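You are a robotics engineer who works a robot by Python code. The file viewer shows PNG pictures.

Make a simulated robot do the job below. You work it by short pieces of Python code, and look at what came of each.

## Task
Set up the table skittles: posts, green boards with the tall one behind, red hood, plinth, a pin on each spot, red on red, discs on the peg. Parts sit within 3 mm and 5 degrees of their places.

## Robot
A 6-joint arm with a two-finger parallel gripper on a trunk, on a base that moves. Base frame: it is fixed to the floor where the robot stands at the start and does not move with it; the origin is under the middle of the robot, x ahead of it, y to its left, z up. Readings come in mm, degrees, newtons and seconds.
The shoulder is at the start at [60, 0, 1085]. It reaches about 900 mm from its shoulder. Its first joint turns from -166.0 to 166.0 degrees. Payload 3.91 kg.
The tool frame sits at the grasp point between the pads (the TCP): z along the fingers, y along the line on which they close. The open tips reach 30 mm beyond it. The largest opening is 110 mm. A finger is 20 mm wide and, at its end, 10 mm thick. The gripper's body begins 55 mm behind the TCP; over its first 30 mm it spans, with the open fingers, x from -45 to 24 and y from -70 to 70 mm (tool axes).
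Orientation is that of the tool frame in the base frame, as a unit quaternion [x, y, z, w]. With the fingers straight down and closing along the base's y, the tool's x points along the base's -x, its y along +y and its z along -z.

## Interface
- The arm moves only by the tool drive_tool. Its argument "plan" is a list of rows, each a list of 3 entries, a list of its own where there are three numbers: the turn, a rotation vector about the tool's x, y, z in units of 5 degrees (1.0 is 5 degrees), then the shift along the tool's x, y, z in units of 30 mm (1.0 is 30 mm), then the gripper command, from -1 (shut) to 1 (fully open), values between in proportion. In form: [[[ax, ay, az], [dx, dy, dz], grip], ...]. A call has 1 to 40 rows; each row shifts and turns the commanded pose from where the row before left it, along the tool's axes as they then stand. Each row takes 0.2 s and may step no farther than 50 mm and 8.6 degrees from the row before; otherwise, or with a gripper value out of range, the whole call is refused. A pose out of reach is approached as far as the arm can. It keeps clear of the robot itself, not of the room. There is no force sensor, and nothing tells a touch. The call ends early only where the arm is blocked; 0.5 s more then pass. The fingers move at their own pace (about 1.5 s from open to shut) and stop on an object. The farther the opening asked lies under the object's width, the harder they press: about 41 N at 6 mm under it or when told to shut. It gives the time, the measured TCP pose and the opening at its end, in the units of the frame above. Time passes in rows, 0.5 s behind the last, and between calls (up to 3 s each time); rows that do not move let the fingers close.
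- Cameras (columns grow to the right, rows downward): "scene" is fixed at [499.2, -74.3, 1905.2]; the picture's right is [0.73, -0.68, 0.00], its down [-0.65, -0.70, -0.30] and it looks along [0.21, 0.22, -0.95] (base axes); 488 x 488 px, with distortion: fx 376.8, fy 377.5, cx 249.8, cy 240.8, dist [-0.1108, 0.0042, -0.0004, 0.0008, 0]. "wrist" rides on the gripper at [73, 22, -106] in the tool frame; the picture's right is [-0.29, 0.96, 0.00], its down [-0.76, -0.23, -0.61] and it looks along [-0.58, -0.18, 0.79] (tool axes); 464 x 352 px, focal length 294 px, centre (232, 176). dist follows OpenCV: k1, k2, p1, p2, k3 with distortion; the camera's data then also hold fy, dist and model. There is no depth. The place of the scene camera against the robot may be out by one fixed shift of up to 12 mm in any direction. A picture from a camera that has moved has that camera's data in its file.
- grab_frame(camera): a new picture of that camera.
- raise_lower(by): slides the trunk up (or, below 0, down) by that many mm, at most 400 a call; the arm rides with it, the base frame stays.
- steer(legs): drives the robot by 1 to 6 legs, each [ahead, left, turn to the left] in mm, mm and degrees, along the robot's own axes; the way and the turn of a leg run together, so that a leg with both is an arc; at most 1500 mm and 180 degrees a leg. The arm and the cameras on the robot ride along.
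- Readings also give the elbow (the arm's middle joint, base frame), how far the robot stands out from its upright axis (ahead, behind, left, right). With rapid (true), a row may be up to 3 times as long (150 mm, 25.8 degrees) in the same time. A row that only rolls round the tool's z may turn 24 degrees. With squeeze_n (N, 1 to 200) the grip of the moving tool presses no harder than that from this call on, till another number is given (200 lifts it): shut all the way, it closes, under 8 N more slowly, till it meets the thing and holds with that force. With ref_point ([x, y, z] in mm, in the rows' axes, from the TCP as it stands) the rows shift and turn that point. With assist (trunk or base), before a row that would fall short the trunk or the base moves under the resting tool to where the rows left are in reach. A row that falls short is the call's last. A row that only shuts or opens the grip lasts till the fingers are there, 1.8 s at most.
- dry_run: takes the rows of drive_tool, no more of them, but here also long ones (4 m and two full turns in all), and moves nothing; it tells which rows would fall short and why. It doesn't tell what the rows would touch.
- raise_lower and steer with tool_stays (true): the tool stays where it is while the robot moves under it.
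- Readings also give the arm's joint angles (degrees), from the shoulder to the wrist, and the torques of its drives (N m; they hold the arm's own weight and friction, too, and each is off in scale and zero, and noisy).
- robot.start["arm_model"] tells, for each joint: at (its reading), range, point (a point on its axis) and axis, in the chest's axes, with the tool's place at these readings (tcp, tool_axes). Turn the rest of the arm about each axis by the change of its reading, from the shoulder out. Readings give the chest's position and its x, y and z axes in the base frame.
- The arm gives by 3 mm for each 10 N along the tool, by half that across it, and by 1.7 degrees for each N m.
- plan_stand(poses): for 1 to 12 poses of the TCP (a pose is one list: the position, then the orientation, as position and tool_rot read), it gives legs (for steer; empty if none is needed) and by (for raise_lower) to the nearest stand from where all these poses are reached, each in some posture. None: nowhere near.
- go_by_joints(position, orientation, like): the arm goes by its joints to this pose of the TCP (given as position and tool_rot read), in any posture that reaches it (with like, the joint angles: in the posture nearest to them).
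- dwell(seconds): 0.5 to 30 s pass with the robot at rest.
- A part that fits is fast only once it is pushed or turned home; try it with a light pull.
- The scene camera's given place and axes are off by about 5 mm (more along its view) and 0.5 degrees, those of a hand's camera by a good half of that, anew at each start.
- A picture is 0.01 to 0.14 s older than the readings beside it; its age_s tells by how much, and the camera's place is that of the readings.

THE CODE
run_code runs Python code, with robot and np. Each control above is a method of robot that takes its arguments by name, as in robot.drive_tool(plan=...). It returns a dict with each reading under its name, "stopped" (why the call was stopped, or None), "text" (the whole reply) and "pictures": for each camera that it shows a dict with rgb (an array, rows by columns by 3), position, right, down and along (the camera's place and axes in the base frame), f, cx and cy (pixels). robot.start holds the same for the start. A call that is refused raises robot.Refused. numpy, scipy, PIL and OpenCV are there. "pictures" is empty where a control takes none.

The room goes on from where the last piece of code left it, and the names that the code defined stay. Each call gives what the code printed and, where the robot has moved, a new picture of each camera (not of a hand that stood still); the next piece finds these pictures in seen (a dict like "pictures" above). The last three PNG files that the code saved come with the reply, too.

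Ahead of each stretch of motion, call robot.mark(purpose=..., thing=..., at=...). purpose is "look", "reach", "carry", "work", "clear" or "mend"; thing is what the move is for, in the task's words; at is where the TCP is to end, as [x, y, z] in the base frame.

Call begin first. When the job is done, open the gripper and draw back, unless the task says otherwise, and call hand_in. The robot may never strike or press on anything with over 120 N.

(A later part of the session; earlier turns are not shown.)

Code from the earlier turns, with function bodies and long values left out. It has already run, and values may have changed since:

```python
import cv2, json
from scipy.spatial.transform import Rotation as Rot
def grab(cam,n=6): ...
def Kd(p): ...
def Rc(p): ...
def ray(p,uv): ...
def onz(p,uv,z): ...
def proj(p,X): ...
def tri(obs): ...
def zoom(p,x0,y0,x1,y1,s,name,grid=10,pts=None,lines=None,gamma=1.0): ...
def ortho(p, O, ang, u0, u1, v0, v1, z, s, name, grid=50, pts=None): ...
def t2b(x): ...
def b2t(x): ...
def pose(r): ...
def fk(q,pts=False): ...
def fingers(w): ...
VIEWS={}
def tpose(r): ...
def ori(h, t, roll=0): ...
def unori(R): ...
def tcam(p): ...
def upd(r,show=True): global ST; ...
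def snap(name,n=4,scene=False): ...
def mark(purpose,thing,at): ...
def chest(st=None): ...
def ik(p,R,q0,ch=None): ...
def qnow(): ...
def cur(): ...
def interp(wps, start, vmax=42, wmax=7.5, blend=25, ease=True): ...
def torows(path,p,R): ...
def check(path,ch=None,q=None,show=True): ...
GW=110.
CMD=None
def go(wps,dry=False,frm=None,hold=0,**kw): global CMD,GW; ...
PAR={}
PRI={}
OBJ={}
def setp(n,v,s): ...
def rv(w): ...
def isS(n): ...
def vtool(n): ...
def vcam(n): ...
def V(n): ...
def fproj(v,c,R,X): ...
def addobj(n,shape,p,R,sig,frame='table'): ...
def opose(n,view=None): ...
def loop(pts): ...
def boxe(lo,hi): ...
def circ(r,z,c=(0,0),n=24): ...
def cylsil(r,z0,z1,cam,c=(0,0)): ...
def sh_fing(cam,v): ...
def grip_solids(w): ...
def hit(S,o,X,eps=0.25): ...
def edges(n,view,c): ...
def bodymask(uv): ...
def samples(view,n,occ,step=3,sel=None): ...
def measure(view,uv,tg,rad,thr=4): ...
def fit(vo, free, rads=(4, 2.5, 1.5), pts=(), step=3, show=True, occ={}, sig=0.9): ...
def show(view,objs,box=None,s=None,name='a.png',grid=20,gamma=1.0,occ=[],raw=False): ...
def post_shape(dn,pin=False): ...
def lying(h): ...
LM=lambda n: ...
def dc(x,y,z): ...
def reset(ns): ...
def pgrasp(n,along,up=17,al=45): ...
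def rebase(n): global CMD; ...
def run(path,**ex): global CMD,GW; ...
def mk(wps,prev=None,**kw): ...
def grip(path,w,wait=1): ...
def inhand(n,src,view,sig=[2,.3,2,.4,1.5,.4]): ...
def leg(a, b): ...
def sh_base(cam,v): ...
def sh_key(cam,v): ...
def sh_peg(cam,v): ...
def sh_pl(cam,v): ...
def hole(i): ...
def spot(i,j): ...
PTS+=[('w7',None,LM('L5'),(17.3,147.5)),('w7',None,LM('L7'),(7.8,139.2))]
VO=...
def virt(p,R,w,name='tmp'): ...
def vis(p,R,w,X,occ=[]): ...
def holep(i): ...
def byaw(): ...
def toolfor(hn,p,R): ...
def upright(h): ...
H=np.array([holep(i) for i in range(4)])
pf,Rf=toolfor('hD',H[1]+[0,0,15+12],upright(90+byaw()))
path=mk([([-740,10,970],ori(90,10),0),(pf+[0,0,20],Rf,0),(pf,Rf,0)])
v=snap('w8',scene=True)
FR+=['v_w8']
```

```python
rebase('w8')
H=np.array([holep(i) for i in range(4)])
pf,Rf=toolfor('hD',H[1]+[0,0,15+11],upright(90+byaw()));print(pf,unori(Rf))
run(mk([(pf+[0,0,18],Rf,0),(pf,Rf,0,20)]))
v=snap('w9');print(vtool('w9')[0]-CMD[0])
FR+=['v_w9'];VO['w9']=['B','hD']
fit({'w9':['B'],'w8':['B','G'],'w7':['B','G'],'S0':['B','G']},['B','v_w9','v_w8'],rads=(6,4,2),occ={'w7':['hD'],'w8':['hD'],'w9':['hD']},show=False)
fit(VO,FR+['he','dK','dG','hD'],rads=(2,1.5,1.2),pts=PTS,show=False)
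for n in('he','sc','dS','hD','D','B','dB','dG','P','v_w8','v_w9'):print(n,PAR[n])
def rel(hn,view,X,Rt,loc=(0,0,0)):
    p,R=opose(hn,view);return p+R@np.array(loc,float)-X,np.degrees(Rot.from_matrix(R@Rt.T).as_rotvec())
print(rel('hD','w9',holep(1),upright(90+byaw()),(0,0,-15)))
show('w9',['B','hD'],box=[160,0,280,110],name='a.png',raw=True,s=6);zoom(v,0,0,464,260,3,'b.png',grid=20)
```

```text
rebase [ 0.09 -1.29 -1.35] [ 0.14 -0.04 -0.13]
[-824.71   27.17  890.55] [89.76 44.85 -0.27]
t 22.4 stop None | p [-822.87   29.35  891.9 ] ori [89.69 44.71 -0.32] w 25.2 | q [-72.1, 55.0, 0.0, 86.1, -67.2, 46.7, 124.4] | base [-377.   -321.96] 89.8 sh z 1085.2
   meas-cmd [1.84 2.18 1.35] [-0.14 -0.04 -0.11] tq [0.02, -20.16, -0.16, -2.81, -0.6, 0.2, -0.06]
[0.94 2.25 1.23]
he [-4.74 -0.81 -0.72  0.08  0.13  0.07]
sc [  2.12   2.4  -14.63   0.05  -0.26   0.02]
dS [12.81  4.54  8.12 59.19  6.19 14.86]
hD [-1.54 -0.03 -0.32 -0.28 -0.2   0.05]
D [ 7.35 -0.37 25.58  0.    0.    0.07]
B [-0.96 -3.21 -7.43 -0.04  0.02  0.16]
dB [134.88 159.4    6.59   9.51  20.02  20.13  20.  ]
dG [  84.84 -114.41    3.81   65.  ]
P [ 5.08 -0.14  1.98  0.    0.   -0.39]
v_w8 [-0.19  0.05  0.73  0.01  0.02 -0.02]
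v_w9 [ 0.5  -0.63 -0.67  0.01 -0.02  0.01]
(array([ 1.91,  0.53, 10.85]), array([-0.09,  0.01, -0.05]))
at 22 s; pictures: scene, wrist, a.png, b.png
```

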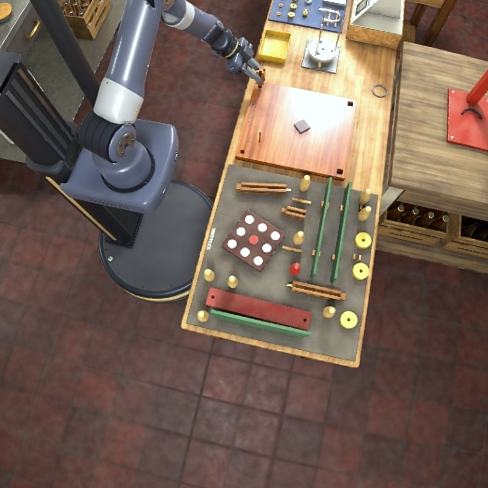

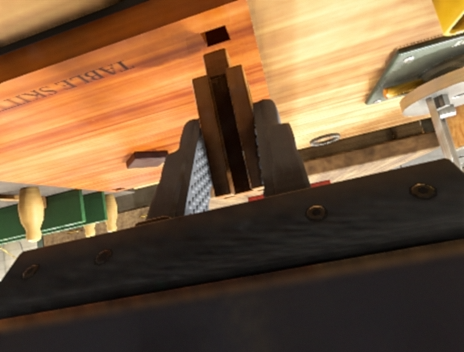

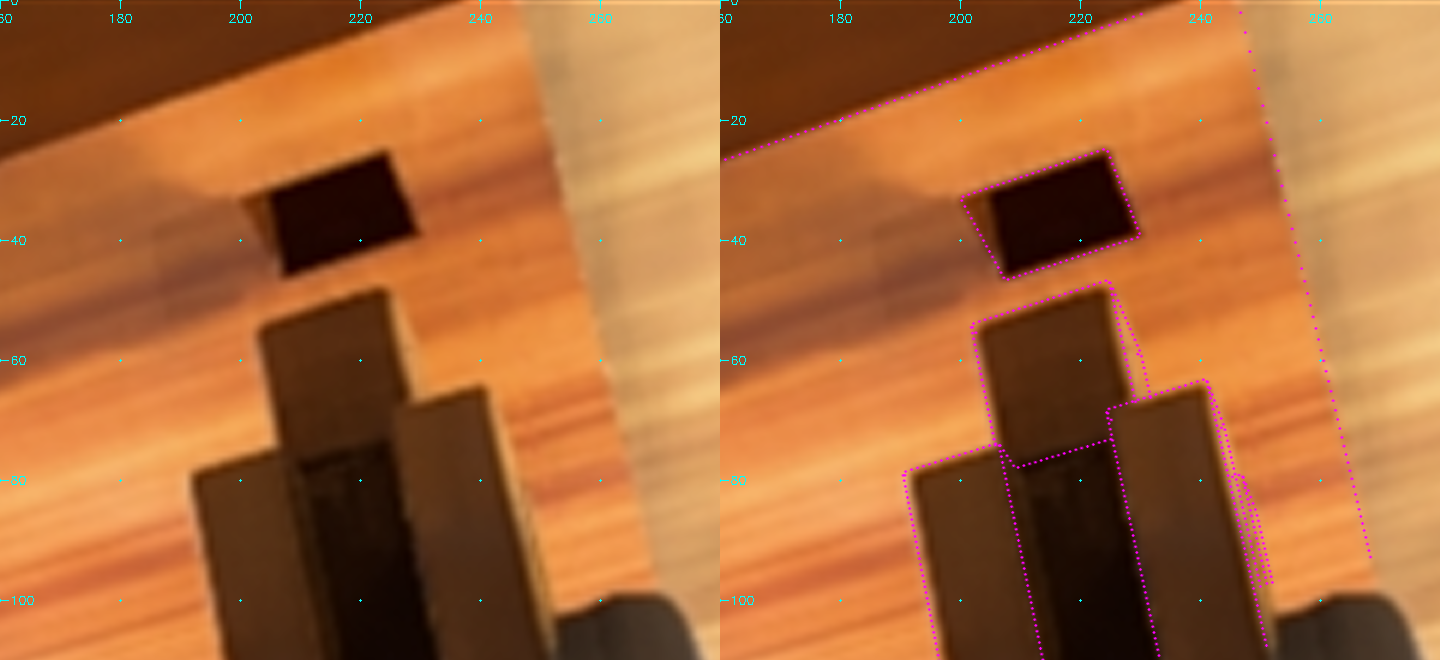

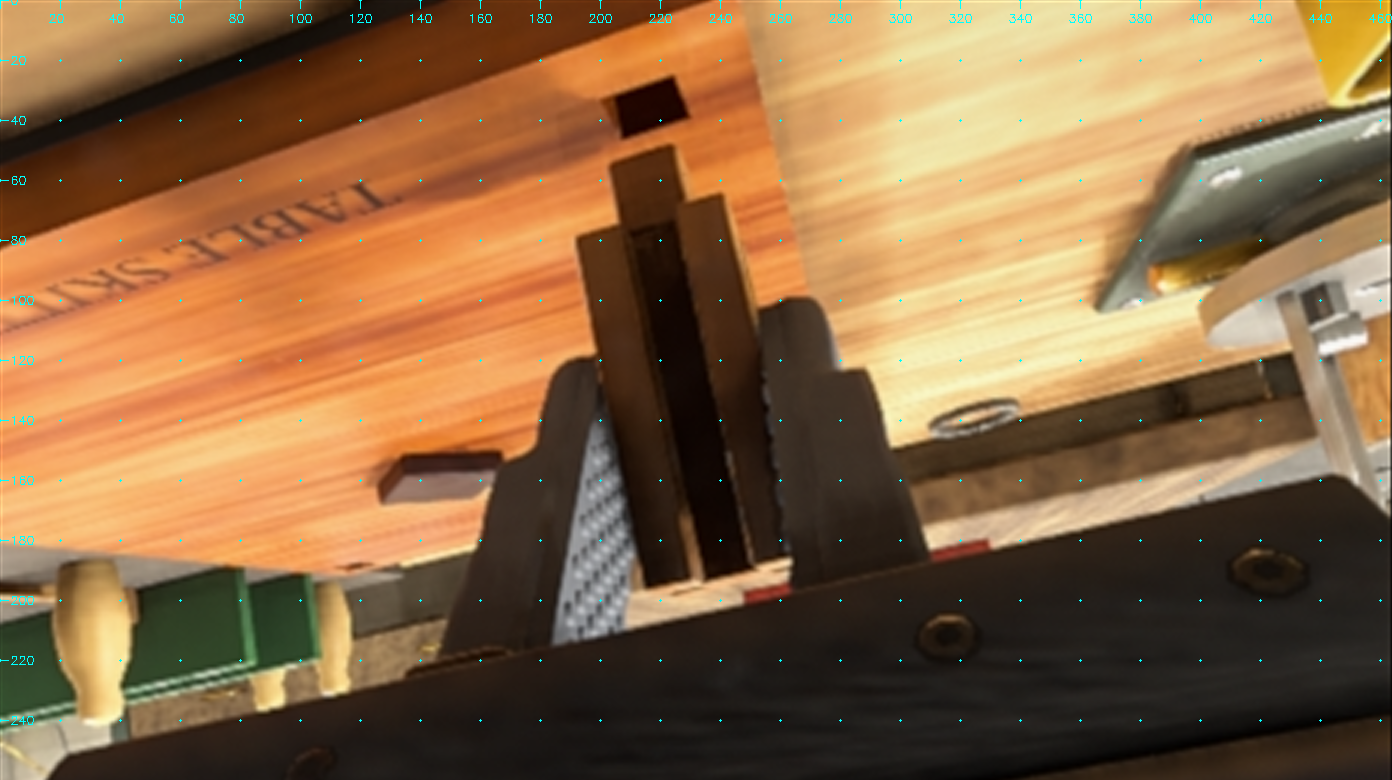

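```python
GAM=2.4
def measure(view,uv,tg,rad,thr=4):
    v=VIEWS[view]
    if 'fl' not in v: v['fl']=v['rgb'].astype(np.float32)
    nr=np.c_[-tg[:,1],tg[:,0]];s=np.arange(-rad-1.5,rad+1.51,.25)
    Q=uv[:,None,None,:]+s[None,:,None,None]*nr[:,None,None,:]+np.array([-1,0,1.])[None,None,:,None]*tg[:,None,None,:]
    pr=cv2.remap(v['fl'],Q[...,0].reshape(len(uv),-1).astype(np.float32),Q[...,1].reshape(len(uv),-1).astype(np.float32),cv2.INTER_CUBIC).reshape(len(uv),len(s),3,3)
    g0=np.linalg.norm(pr.mean(2)[:,4:]-pr.mean(2)[:,:-4],axis=2)
    pr=(np.clip(pr,0,255)/255)**GAM*255;pr=pr.mean(2)
    g=np.linalg.norm(pr[:,4:]-pr[:,:-4],axis=2);s=s[2:-2]
    pk=np.zeros_like(g);pk[:,1:-1]=g0[:,1:-1]*((g[:,1:-1]>=g[:,:-2])&(g[:,1:-1]>g[:,2:]))
    k=(np.sqrt(pk)*np.exp(-.5*(s/(rad*.7))**2)).argmax(1);k=np.clip(k,1,len(s)-2);i=np.arange(len(uv))
    a,b,c=g[i,k-1],g[i,k],g[i,k+1];off=s[k]+.25*np.clip(.5*(a-c)/np.minimum(a-2*b+c,-1e-6),-1,1)
    return nr,off,np.clip((pk[i,k]-thr)/(3*thr),0,1)
for v_ in VIEWS.values(): v_.pop('fl',None)
VO['w9']=['B','K','hD']
fit(VO,FR+['he','dK','dG','hD'],rads=(2,1.5,1.2),pts=PTS,show=False)
for n in('he','sc','dS','hD','D','B','dB','dG','dK','P','v_w8','v_w9'):print(n,PAR[n])
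e,er=rel('hD','w9',holep(1),upright(90+byaw()),(0,0,-15));print(e,er)
def moveto(hn,view,X,Rt,prev=None,speed=15,**kw):
    if prev is None: rebase(view)
    p,R=toolfor(hn,X,Rt);return mk([(p,R,GW,speed)],prev,**kw)
run(moveto('hD','w9',holep(1)+[0,0,15+3],upright(90+byaw())))
v=snap('w10');print(vtool('w10')[0]-CMD[0])
FR+=['v_w10'];VO['w10']=['B','K','hD']
fit({'w10':['B','K']},['v_w10'],rads=(4,2),occ={'w10':['hD']},show=False)
fit(VO,FR+['he','dK','dG','hD'],rads=(1.5,1.2),pts=PTS,show=False)
print(rel('hD','w10',holep(1),upright(90+byaw()),(0,0,-15)),PAR['v_w10'],vtool('w10')[0]-CMD[0])
show('w10',['B','hD'],box=[180,15,260,95],name='a.png',raw=True,s=9)
```

```text
he [-4.61 -0.9  -0.49  0.08  0.06  0.01]
sc [  4.03   1.65 -16.47   0.11  -0.14   0.04]
dS [12.7   4.6   8.19 58.96  6.13 14.64]
hD [-1.32  0.08 -0.86 -0.28 -0.07  0.1 ]
D [ 7.2  -0.21 25.71  0.    0.    0.15]
B [-1.26 -3.08 -7.32 -0.01  0.01  0.23]
dB [134.73 159.48   6.77   9.76  20.    20.01  20.  ]
dG [  84.83 -114.61    3.89   65.  ]
dK [ 0.27 12.81 19.76  9.28]
P [ 5.1   0.49  1.03  0.    0.   -0.32]
v_w8 [-0.16 -0.08  0.68  0.    0.01 -0.03]
v_w9 [ 0.57 -0.64 -0.78 -0.   -0.   -0.  ]
[ 1.81  0.04 10.92] [-0.23  0.05 -0.16]
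rebase [1.51 1.61 0.45] [-0.15 -0.03 -0.13]
t 23.0 stop None | p [-824.35   28.79  883.2 ] ori [90.23 45.18 -0.43] w 25.2 | q [-72.4, 56.2, 0.0, 85.9, -68.8, 46.5, 126.1] | base [-377.   -321.96] 89.8 sh z 1085.2
   meas-cmd [0.66 0.3  0.19] [ 0.25 -0.03  0.33] tq [0.24, -20.32, -0.32, -3.05, -0.52, 0.2, -0.01]
[0.22 0.4  1.67]
(array([-0.36,  0.94,  3.21]), array([0.14, 0.06, 0.45])) [-0.17  0.14 -0.89 -0.06  0.03 -0.02] [0.05 0.54 0.78]
at 23 s; pictures: scene, wrist, a.png
```

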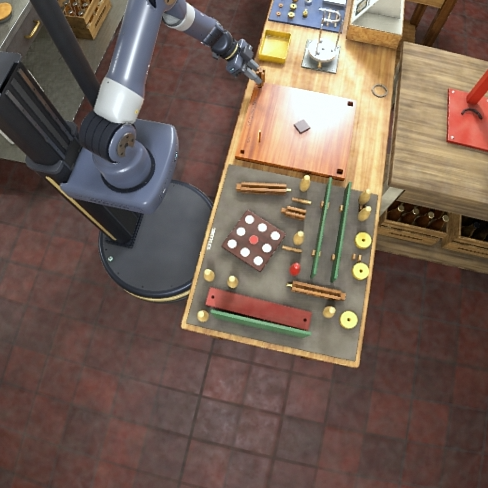

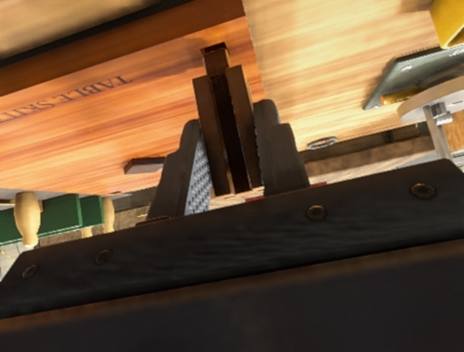

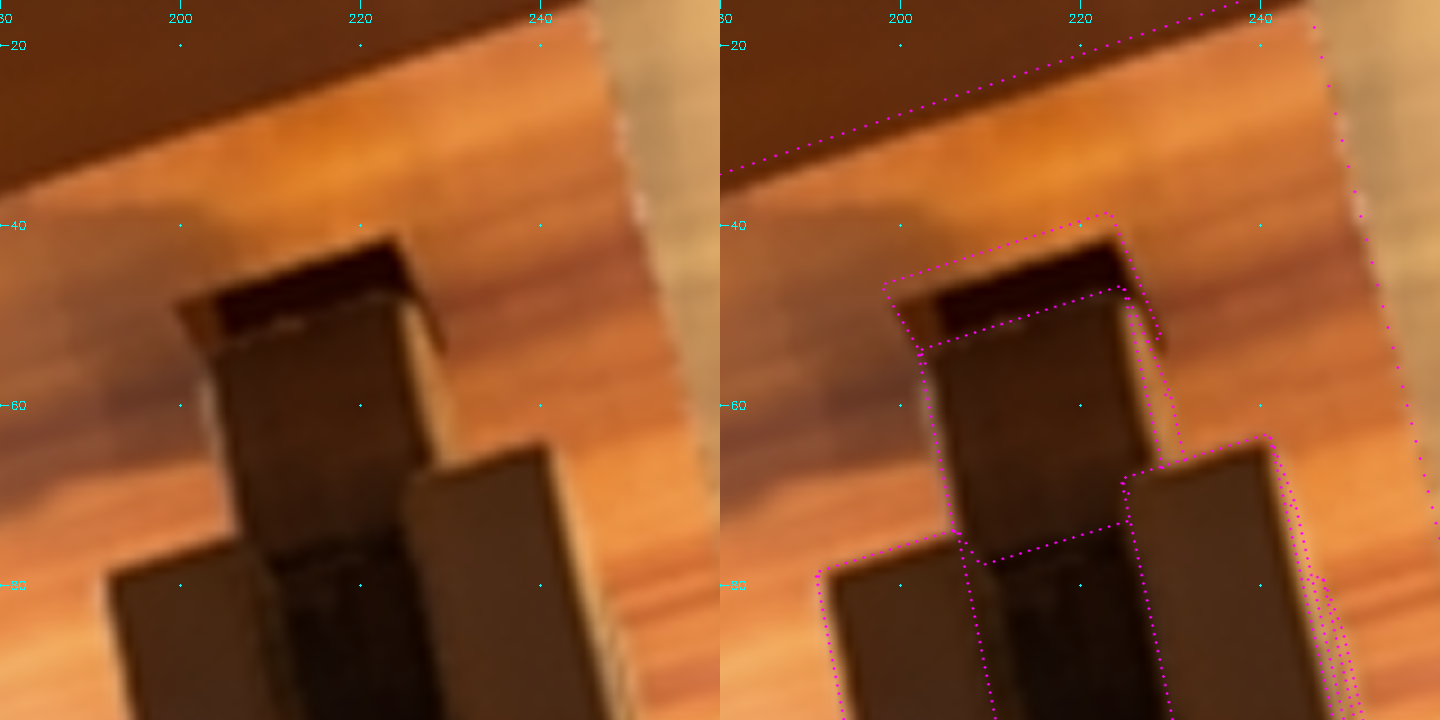

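```python
def locate(view,objs,occ=[],rads=(6,4,2.5,1.5),show=False):
    # first pull the view onto known objects with a loose prior
    vtool(view);n='v_'+view;o=PRI[n];PRI[n]=(o[0],np.array([2,2,2,.1,.1,.1]))
    fit({view:objs},[n],rads=rads,occ={view:occ},show=show);PRI[n]=o
locate('w10',['B','K'],['hD'],show=True)
fit(VO,FR+['he','dK','dG','hD'],rads=(1.5,1.2),pts=PTS,show=False)
print(rel('hD','w10',holep(1),upright(90+byaw()),(0,0,-15)),PAR['v_w10'],vtool('w10')[0]-CMD[0])
print(rel('hD','w9',holep(1),upright(90+byaw()),(0,0,-15)),PAR['v_w9'])
for n in('he','dS','hD','B','dB'):print(n,PAR[n])
show('w10',['B','hD'],box=[180,15,260,95],name='a.png',raw=True,s=9)
```

```text
res {'w10': (224, 0.12)}
  v_w10 [-0.3  -1.53 -1.06  0.02  0.06 -0.02] +- [0.17 0.53 0.42 0.07 0.06 0.07] 
(array([-0.42, -0.54,  2.96]), array([0.2 , 0.08, 0.44])) [-0.18 -0.8  -1.06 -0.01  0.04 -0.03] [ 0.04 -0.4   0.6 ]
(array([ 1.81,  0.19, 10.8 ]), array([-0.23,  0.07, -0.14])) [ 0.84 -0.16 -0.19  0.   -0.01  0.01]
he [-4.58 -0.84 -0.5   0.08  0.03  0.03]
dS [12.68  4.59  8.21 58.93  6.1  14.69]
hD [-1.33  0.11 -0.97 -0.31 -0.07  0.12]
B [-1.11 -2.87 -6.48 -0.    0.01  0.22]
dB [134.62 159.45   6.78   9.79  19.95  19.97  20.  ]
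at 23 s; pictures: a.png
```

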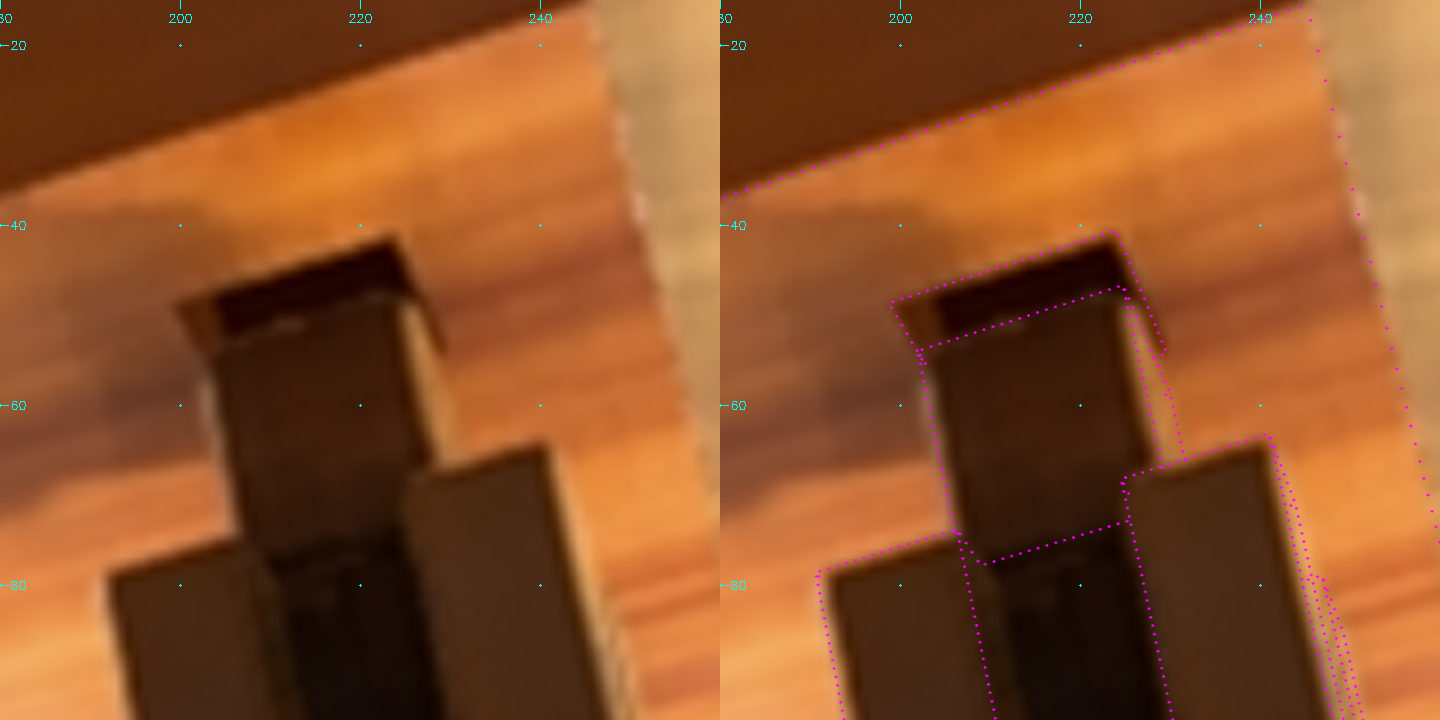

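```python
Ru=upright(90+byaw())
path=moveto('hD','w10',holep(1)+[0,0,15+2],Ru);path=moveto('hD','w10',holep(1)+[0,0,15-5],Ru,path,speed=4)
run(path)
def look(name,objs,occ=[],**kw):
    v=snap(name,**kw);vtool(name);FR.append('v_'+name)
    # blend both readings with the commanded pose as the start
    d0=(v['tp']-v['p0'])/2;PRI['v_'+name][0][:3]=d0;PRI['v_'+name][1][:3]=.55;PAR['v_'+name][:3]=d0
    if objs: locate(name,objs,occ)
    print(name,'corr',PAR['v_'+name],'est-cmd',vtool(name)[0]-CMD[0],np.degrees(Rot.from_matrix(vtool(name)[1]@CMD[1].T).as_rotvec()));return v
look('w11',['B','K'],['hD'])
print(rel('hD','w11',holep(1),Ru,(0,0,-15)))
show('w11',['B','hD'],box=[180,15,260,95],name='a.png',raw=True,s=9)
```

```text
rebase [ 0.04 -0.4   0.6 ] [0.19 0.05 0.43]
t 24.1 stop None | p [-824.8    30.08  881.7 ] ori [89.61 45.54 -0.55] w 25.2 | q [-72.5, 56.9, 0.0, 85.1, -68.5, 47.2, 126.2] | base [-377.   -321.96] 89.8 sh z 1085.8
   meas-cmd [-0.03  1.24  5.98] [ 0.62 -0.09 -0.36] tq [0.0, -12.33, -0.13, -1.34, 0.53, -1.42, 0.02]
w11 corr [-0.28 -0.28 -0.55  0.   -0.02  0.03] est-cmd [-0.47  0.42  5.32] [ 0.57 -0.05 -0.26]
(array([-0.33,  1.01,  0.51]), array([ 0.57, -0.05, -0.26]))
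at 24 s; pictures: scene, wrist, a.png
```

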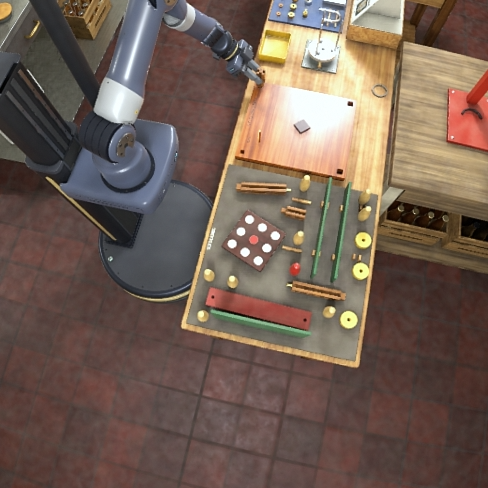

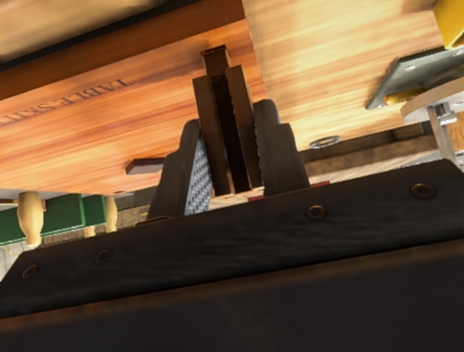

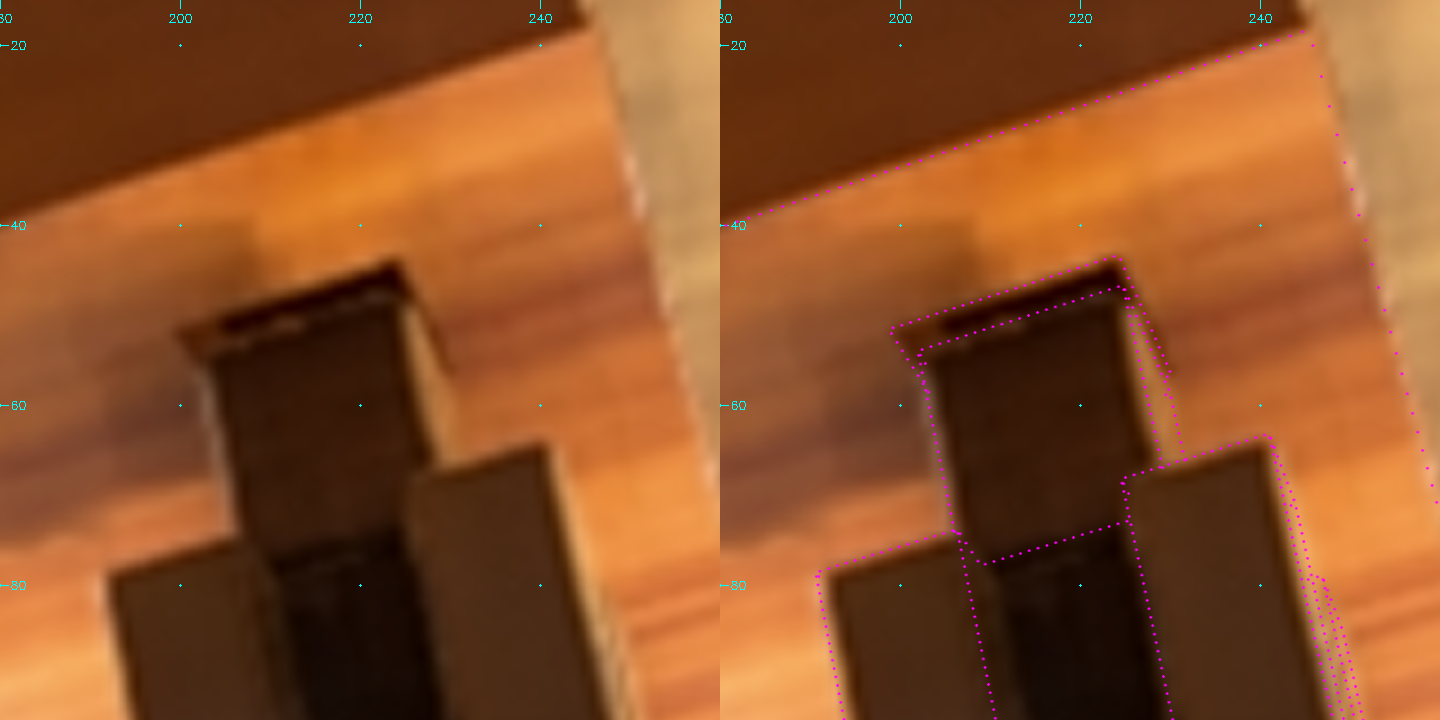

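```python
mark('work','short post',[-824,27,866])
c=CMD[0]
run(mk([(c+[.3,-1.3,5],CMD[1],0,6),(c+[.3,-1.3,0],CMD[1],0,3)],ease=False))
look('w12',['B','K'],['hD'])
print(rel('hD','w12',holep(1),Ru,(0,0,-15)))
show('w12',['B','hD'],box=[180,15,260,95],name='a.png',raw=True,s=9)
```

```text
t 25.2 stop None | p [-825.47   27.87  875.5 ] ori [89.74 44.76 -0.46] w 25.2 | q [-72.4, 57.2, 0.0, 85.3, -68.3, 46.5, 126.2] | base [-377.   -321.96] 89.8 sh z 1084.6
   meas-cmd [-1.    0.34 -0.22] [-0.17 -0.02 -0.16] tq [0.3, -20.66, 0.01, -2.73, -0.44, 0.21, -0.07]
w12 corr [ 1.38 -1.25  0.15  0.01 -0.   -0.03] est-cmd [-0.67  0.07 -0.51] [-0.18 -0.11 -0.08]
(array([-0.23, -1.41, -5.57]), array([-0.18, -0.11, -0.08]))
at 25 s; pictures: scene, wrist, a.png
```

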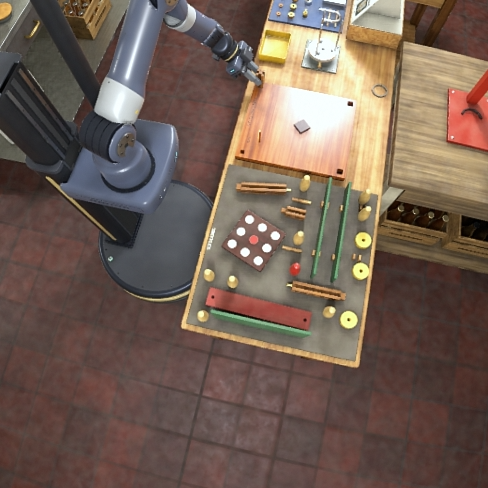

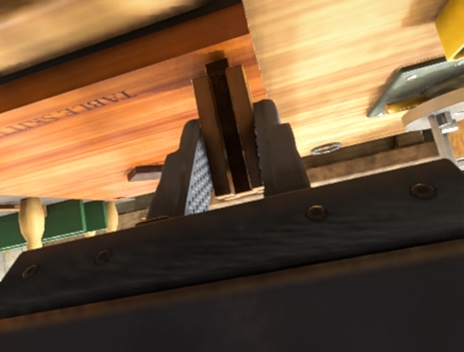

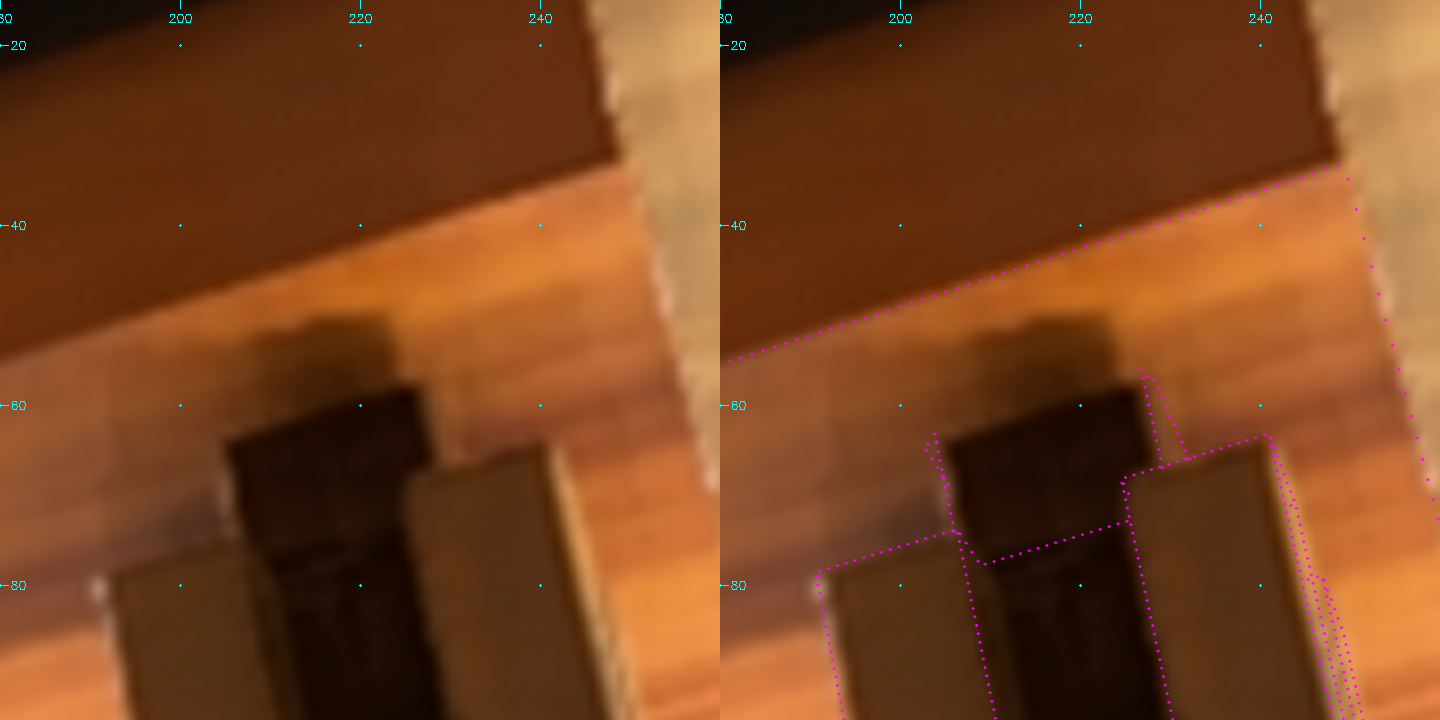

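```python
c=CMD[0].copy()
run(mk([(c+[0,.3,-9],CMD[1],0,5),(c+[0,.3,-17],CMD[1],0,4)],ease=False))
look('w13',[]);PAR['v_w13'][:]=PRI['v_w13'][0];locate('w13',[('B',range(16,20)),'K'],['hD'])
print(rel('hD','w13',holep(1),Ru))
show('w13',['B','hD'],box=[170,30,270,130],name='a.png',raw=True,s=7)
run(mk([(c+[0,.3,-9+4],CMD[1],0,6)],ease=False))
look('w14',[('B',range(16,20)),'K'],['hD'])
print(rel('hD','w14',holep(1),Ru))
show('w14',['B','hD'],box=[170,30,270,130],name='b.png',raw=True,s=7)
```

```text
t 26.1 stop None | p [-825.55   26.7   866.9 ] ori [89.49 45.21 -0.12] w 25.2 | q [-72.5, 58.7, 0.0, 84.8, -69.6, 46.3, 128.0] | base [-376.92 -322.02] 89.8 sh z 1087.2
   meas-cmd [-1.08 -1.13  8.18] [ 0.29  0.21 -0.18] tq [-0.96, -11.03, -0.19, -0.57, 0.6, -1.69, 0.07]
w13 corr [-0.28 -1.07 -0.17  0.    0.    0.  ] est-cmd [-0.8  -0.06  8.35] [ 0.13  0.22 -0.07]
(array([-0.28, -1.52,  1.2 ]), array([ 0.14,  0.18, -0.08]))
t 26.9 stop None | p [-824.83   28.27  871.3 ] ori [89.76 44.44 -0.36] w 25.2 | q [-72.3, 57.8, 0.0, 85.2, -68.6, 46.0, 126.7] | base [-377.   -321.96] 89.8 sh z 1084.2
   meas-cmd [-0.36  0.44  0.58] [-0.49  0.05 -0.08] tq [0.43, -20.36, -0.11, -3.37, -0.64, 0.91, -0.06]
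w14 corr [ 0.32 -1.75 -0.39  0.02 -0.03  0.  ] est-cmd [-0.4   0.38  0.07] [-0.4   0.04 -0.03]
(array([-0.12, -0.93,  4.94]), array([-0.4 ,  0.04, -0.03]))
at 27 s; pictures: scene, wrist, a.png, b.png
```

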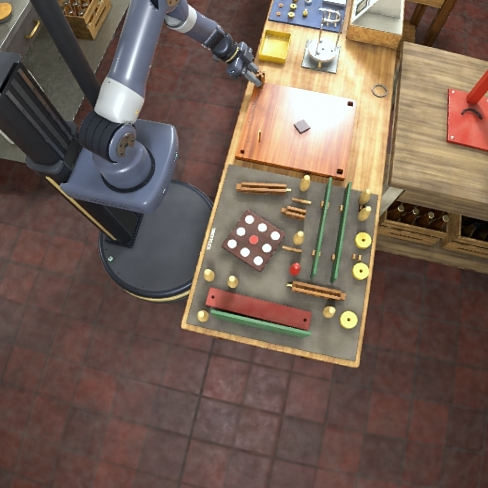

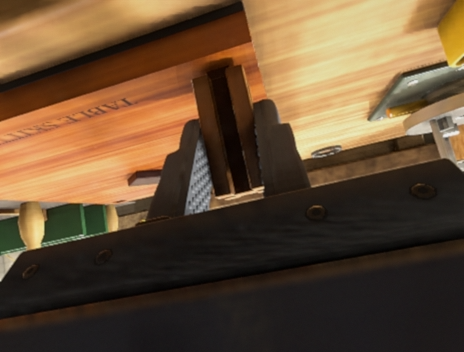

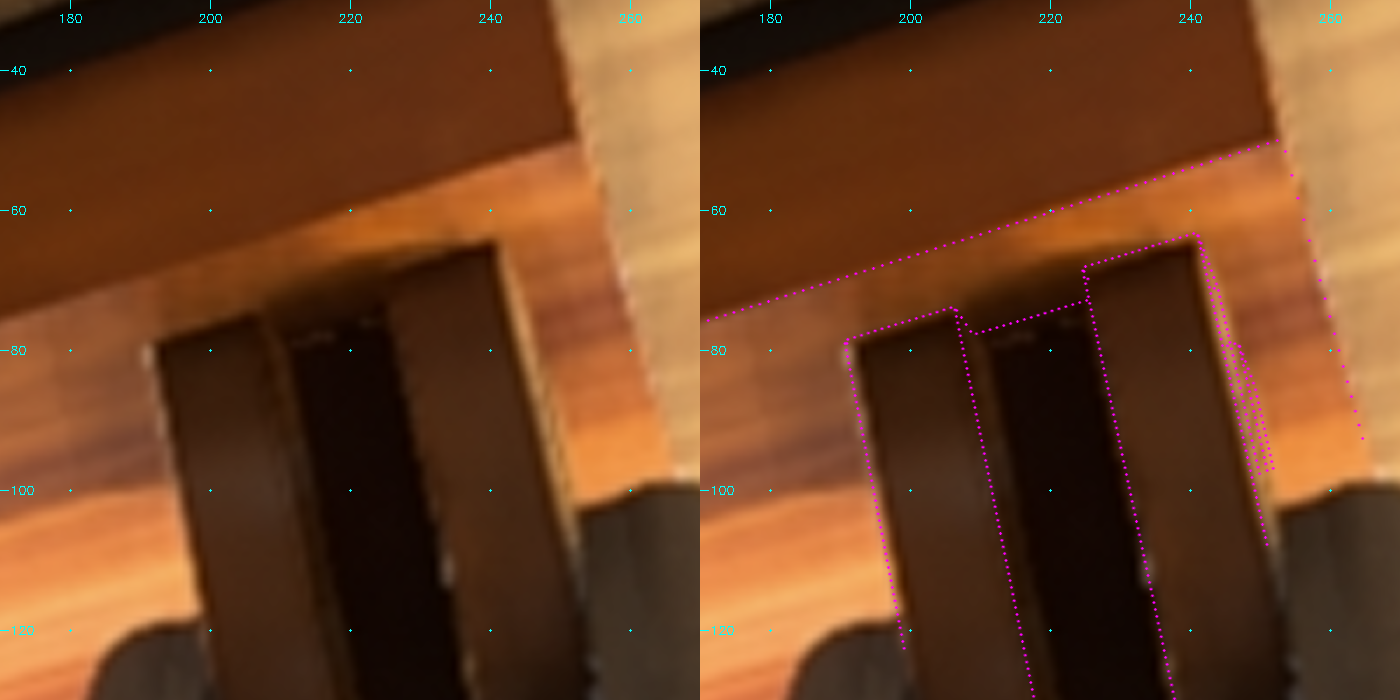

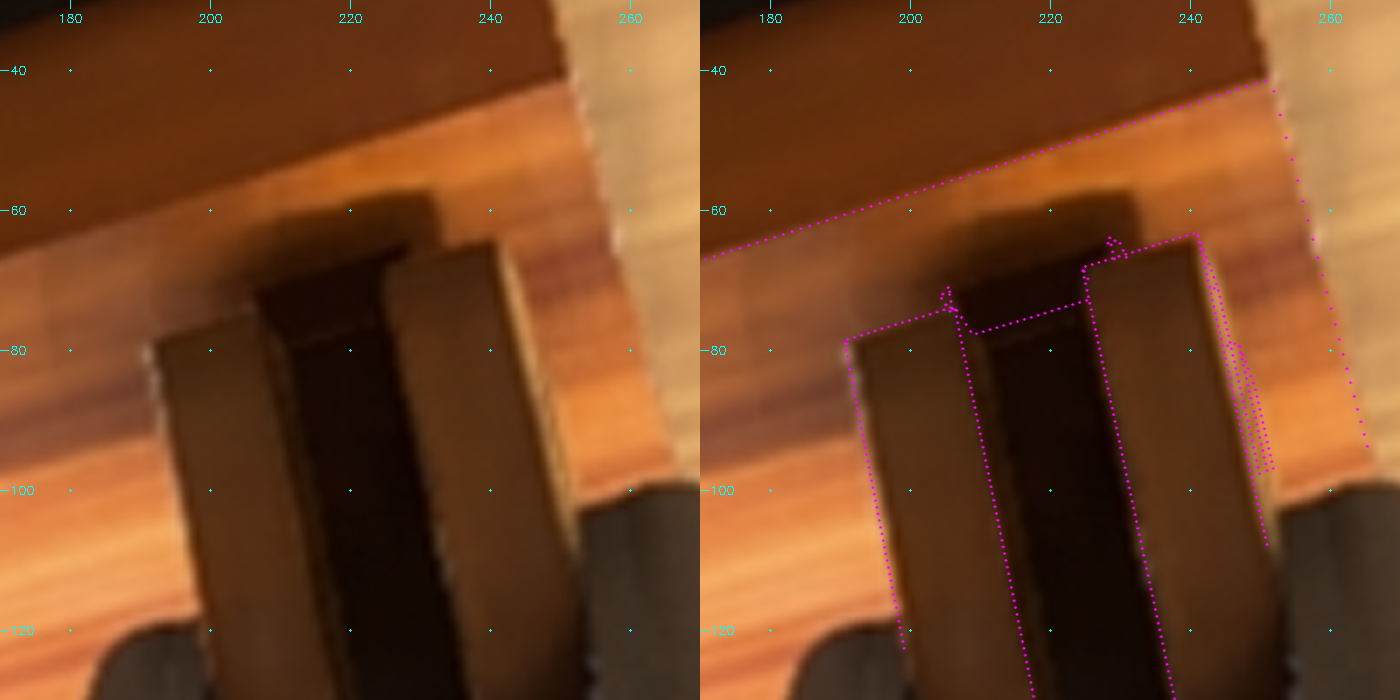

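```python
s=c+[0,.3,-9]   # seated pose
run(mk([(s+[0,0,13],CMD[1],0,6),(s,CMD[1],0,7),(s+[0,0,-18],CMD[1],0,6)],ease=False,blend=0))
look('w15',[]);locate('w15',[('B',range(16,20)),'K'],['hD'])
print(rel('hD','w15',holep(1),Ru))
show('w15',['B','hD'],box=[170,30,270,130],name='a.png',raw=True,s=7)
run(mk([(s+[0,0,4],CMD[1],0,8)],ease=False))
look('w16',[('B',range(16,20)),'K'],['hD'])
print(rel('hD','w16',holep(1),Ru))
show('w16',['B','hD'],box=[170,30,270,130],name='b.png',raw=True,s=7)
```

```text
t 28.8 stop None | p [-824.9    27.11  863.8 ] ori [89.28 46.27 -0.17] w 25.5 | q [-72.8, 59.6, 0.0, 84.4, -70.9, 47.2, 129.7] | base [-376.86 -321.94] 89.7 sh z 1085.3
   meas-cmd [-0.43 -0.72 15.08] [ 1.35  0.17 -0.42] tq [-2.96, 0.08, -0.22, 3.34, 2.52, -4.86, 0.03]
w15 corr [ 0.05 -0.26 -0.54  0.    0.    0.  ] est-cmd [-0.49 -0.46 15.62] [ 1.42  0.19 -0.38]
(array([-0.23, -0.01, -0.65]), array([ 1.39,  0.18, -0.38]))
t 29.8 stop None | p [-824.32   28.65  871.5 ] ori [89.84 44.63 -0.55] w 25.1 | q [-72.2, 57.9, 0.0, 85.1, -68.7, 46.2, 126.7] | base [-377.14 -321.99] 89.8 sh z 1084.6
   meas-cmd [0.15 0.82 0.78] [-0.3  -0.09 -0.13] tq [-0.72, -20.89, -0.4, -2.76, -0.55, 0.41, 0.05]
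w16 corr [ 0.12 -0.71 -0.45  0.01 -0.06  0.01] est-cmd [-0.64  1.    0.04] [-0.22 -0.04 -0.09]
(array([-0.29, -0.16,  4.98]), array([-0.22, -0.04, -0.09]))
at 30 s; pictures: scene, wrist, a.png, b.png
```

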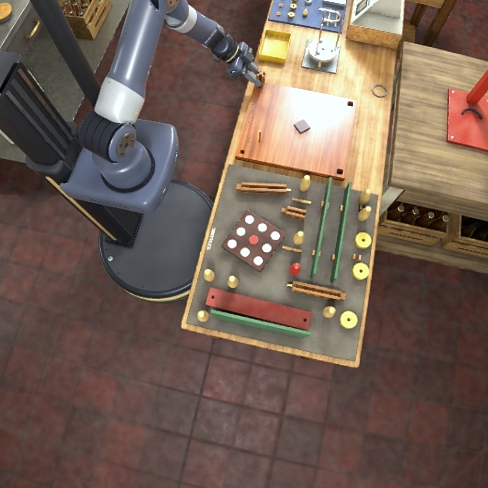

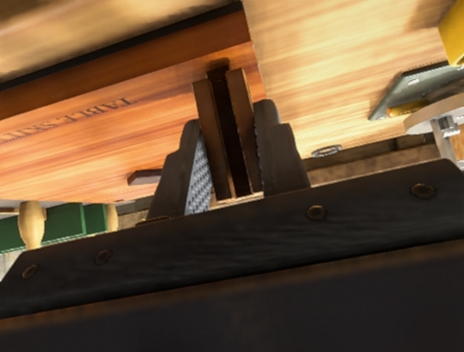

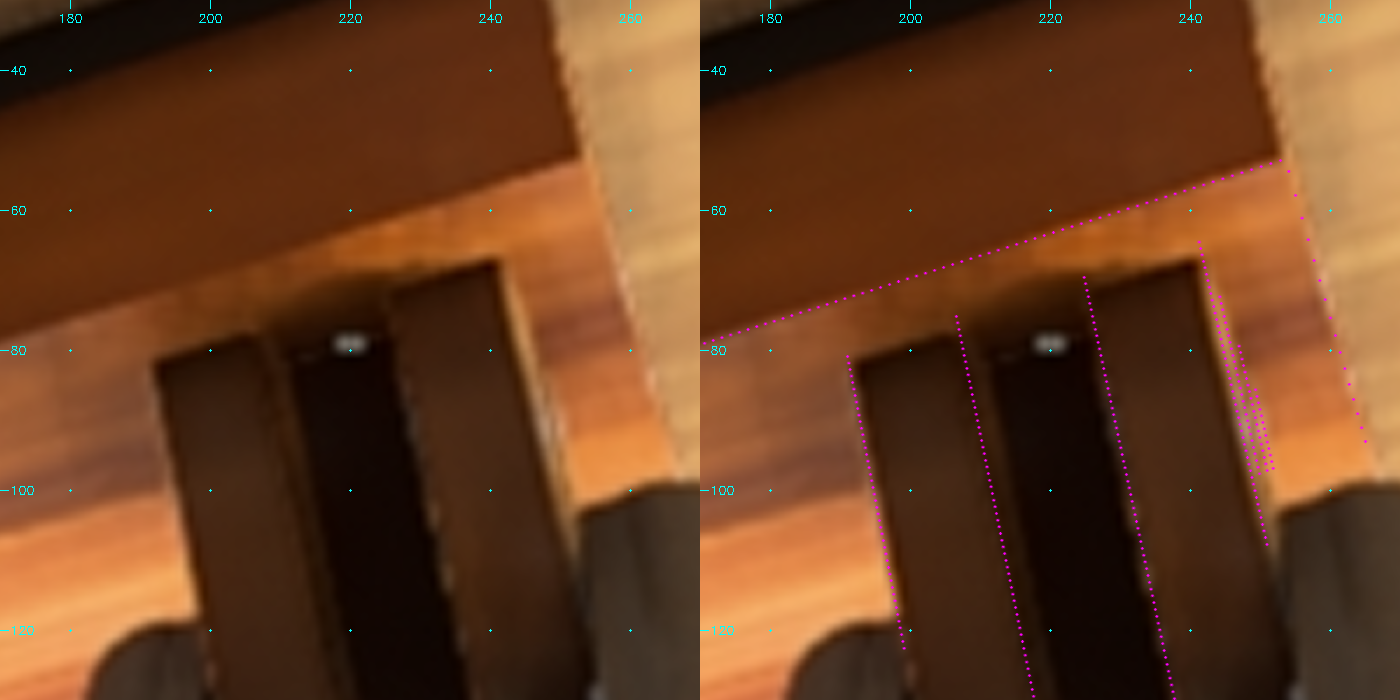

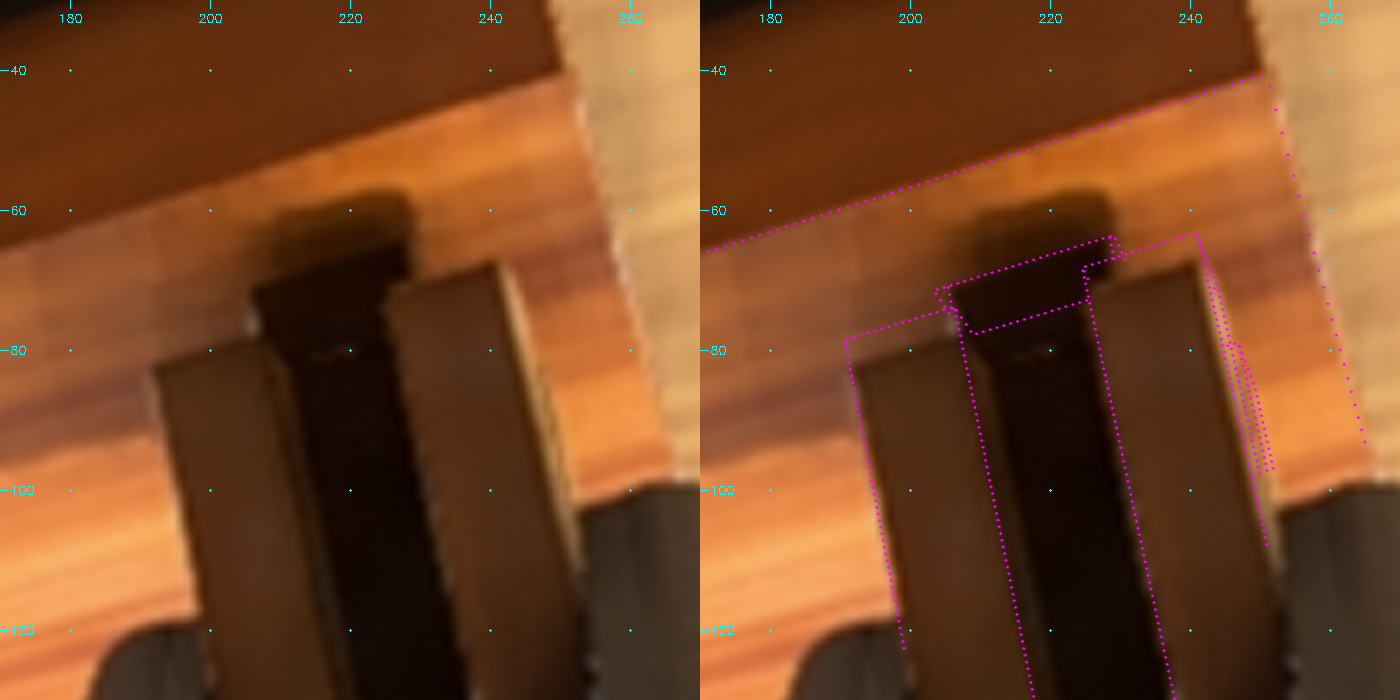

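```python
def release(path,w): return path+[(path[-1][0],path[-1][1],w)]
path=mk([(s+[0,0,-3],CMD[1],0,5)],ease=False);path=path+[path[-1]]
run(path)
mark('clear','short post',[-824,-15,930])
Rr=CMD[1];p0=CMD[0]
path=release([(p0,Rr,0)],52)[1:]
path=mk([(p0-Rr[:,2]*55+[0,0,15],Rr,56)],path)
run(path)
v=look('w17',[('B',range(16,20)),'K'])
addobj('p1',post_shape('dS'),holep(1),upright(90+byaw()),[1,1,1,1,1,3])
fit({'w17':['p1']},['p1'],rads=(4,2,1.5))
show('w17',['p1','B'],box=[100,0,340,200],name='a.png',s=5)
S=V('S0')
for a in [(240.5,187.3),(286,188.5)]: print(onz(S,a,830))
addobj('A',post_shape('dT',True),[-434,71,820],lying(99),[8,8,3,0,0,5])
addobj('Bp',post_shape('dT',True),[-160,425,820],lying(270),[8,8,3,0,0,5])
addobj('C',post_shape('dS'),[-384,224,820],lying(91),[8,8,3,0,0,5])
fit({'S0':['A','Bp','C'],'w2':['Bp'],'w1':['Bp'],'w8':['A']},['A','Bp','C','dT'],rads=(3,2,1.5),occ={'w8':['B']})
show('S0',['A','Bp','C'],name='b.png');show('w8',['A'],name='c.png',raw=True,s=6)
```

```text
t 30.5 stop None | p [-825.54   29.01  864.5 ] ori [89.61 44.74 -0.4 ] w 25.1 | q [-72.2, 58.7, 0.0, 84.9, -69.3, 45.9, 127.6] | base [-377.   -321.96] 89.8 sh z 1084.8
   meas-cmd [-1.07  1.17  0.78] [-0.19  0.02 -0.26] tq [0.12, -18.15, -0.02, -2.7, -0.51, 0.33, 0.01]
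t 32.2 stop None | p [-825.31  -11.    918.6 ] ori [89.87 44.78 -0.51] w 55.1 | q [-77.0, 50.8, 0.0, 88.3, -63.0, 50.5, 123.6] | base [-377.   -321.96] 89.8 sh z 1084.7
   meas-cmd [-0.36  0.01  0.94] [-0.15 -0.06 -0.07] tq [0.4, -18.43, -0.12, -3.62, -0.52, 0.35, -0.03]
w17 corr [ 1.01 -0.54 -1.05  0.04  0.01 -0.01] est-cmd [-0.33  0.44  0.19] [-0.17 -0.07 -0.08]
res {'w17': (264, 0.19)}
  p1 [ 0.94  0.46  0.32 -0.37 -0.14 -2.94] +- [0.1  0.52 0.3  0.52 0.15 0.3 ] -> p [-823.58   47.81  821.87]
[-424.87   72.04  830.  ]
[-451.45  210.22  830.  ]
res {'S0': (361, 0.37), 'w2': (331, 0.13), 'w1': (149, 0.13), 'w8': (218, 0.54)}
  A [ 1.34 -0.64 -2.64  0.    0.   -0.16] +- [0.48 0.93 0.23 0.   0.   0.27] -> p [-432.66   70.36  817.36]
  Bp [ 2.22 -0.89  3.57  0.    0.   -0.19] +- [0.16 1.01 0.39 0.   0.   0.07] -> p [-157.78  424.11  823.57]
  C [ 1.04 -0.15 -0.32  0.    0.   -1.88] +- [1.54 0.6  2.94 0.   0.   1.57] -> p [-382.96  223.85  819.68]
  dT [ 12.74   4.63   7.46 140.41   9.94  13.7    3.98  15.26] +- [0.05 0.06 0.72 1.03 0.76 1.36 0.26 0.79]
at 32 s; pictures: scene, wrist, a.png, b.png, c.png
```

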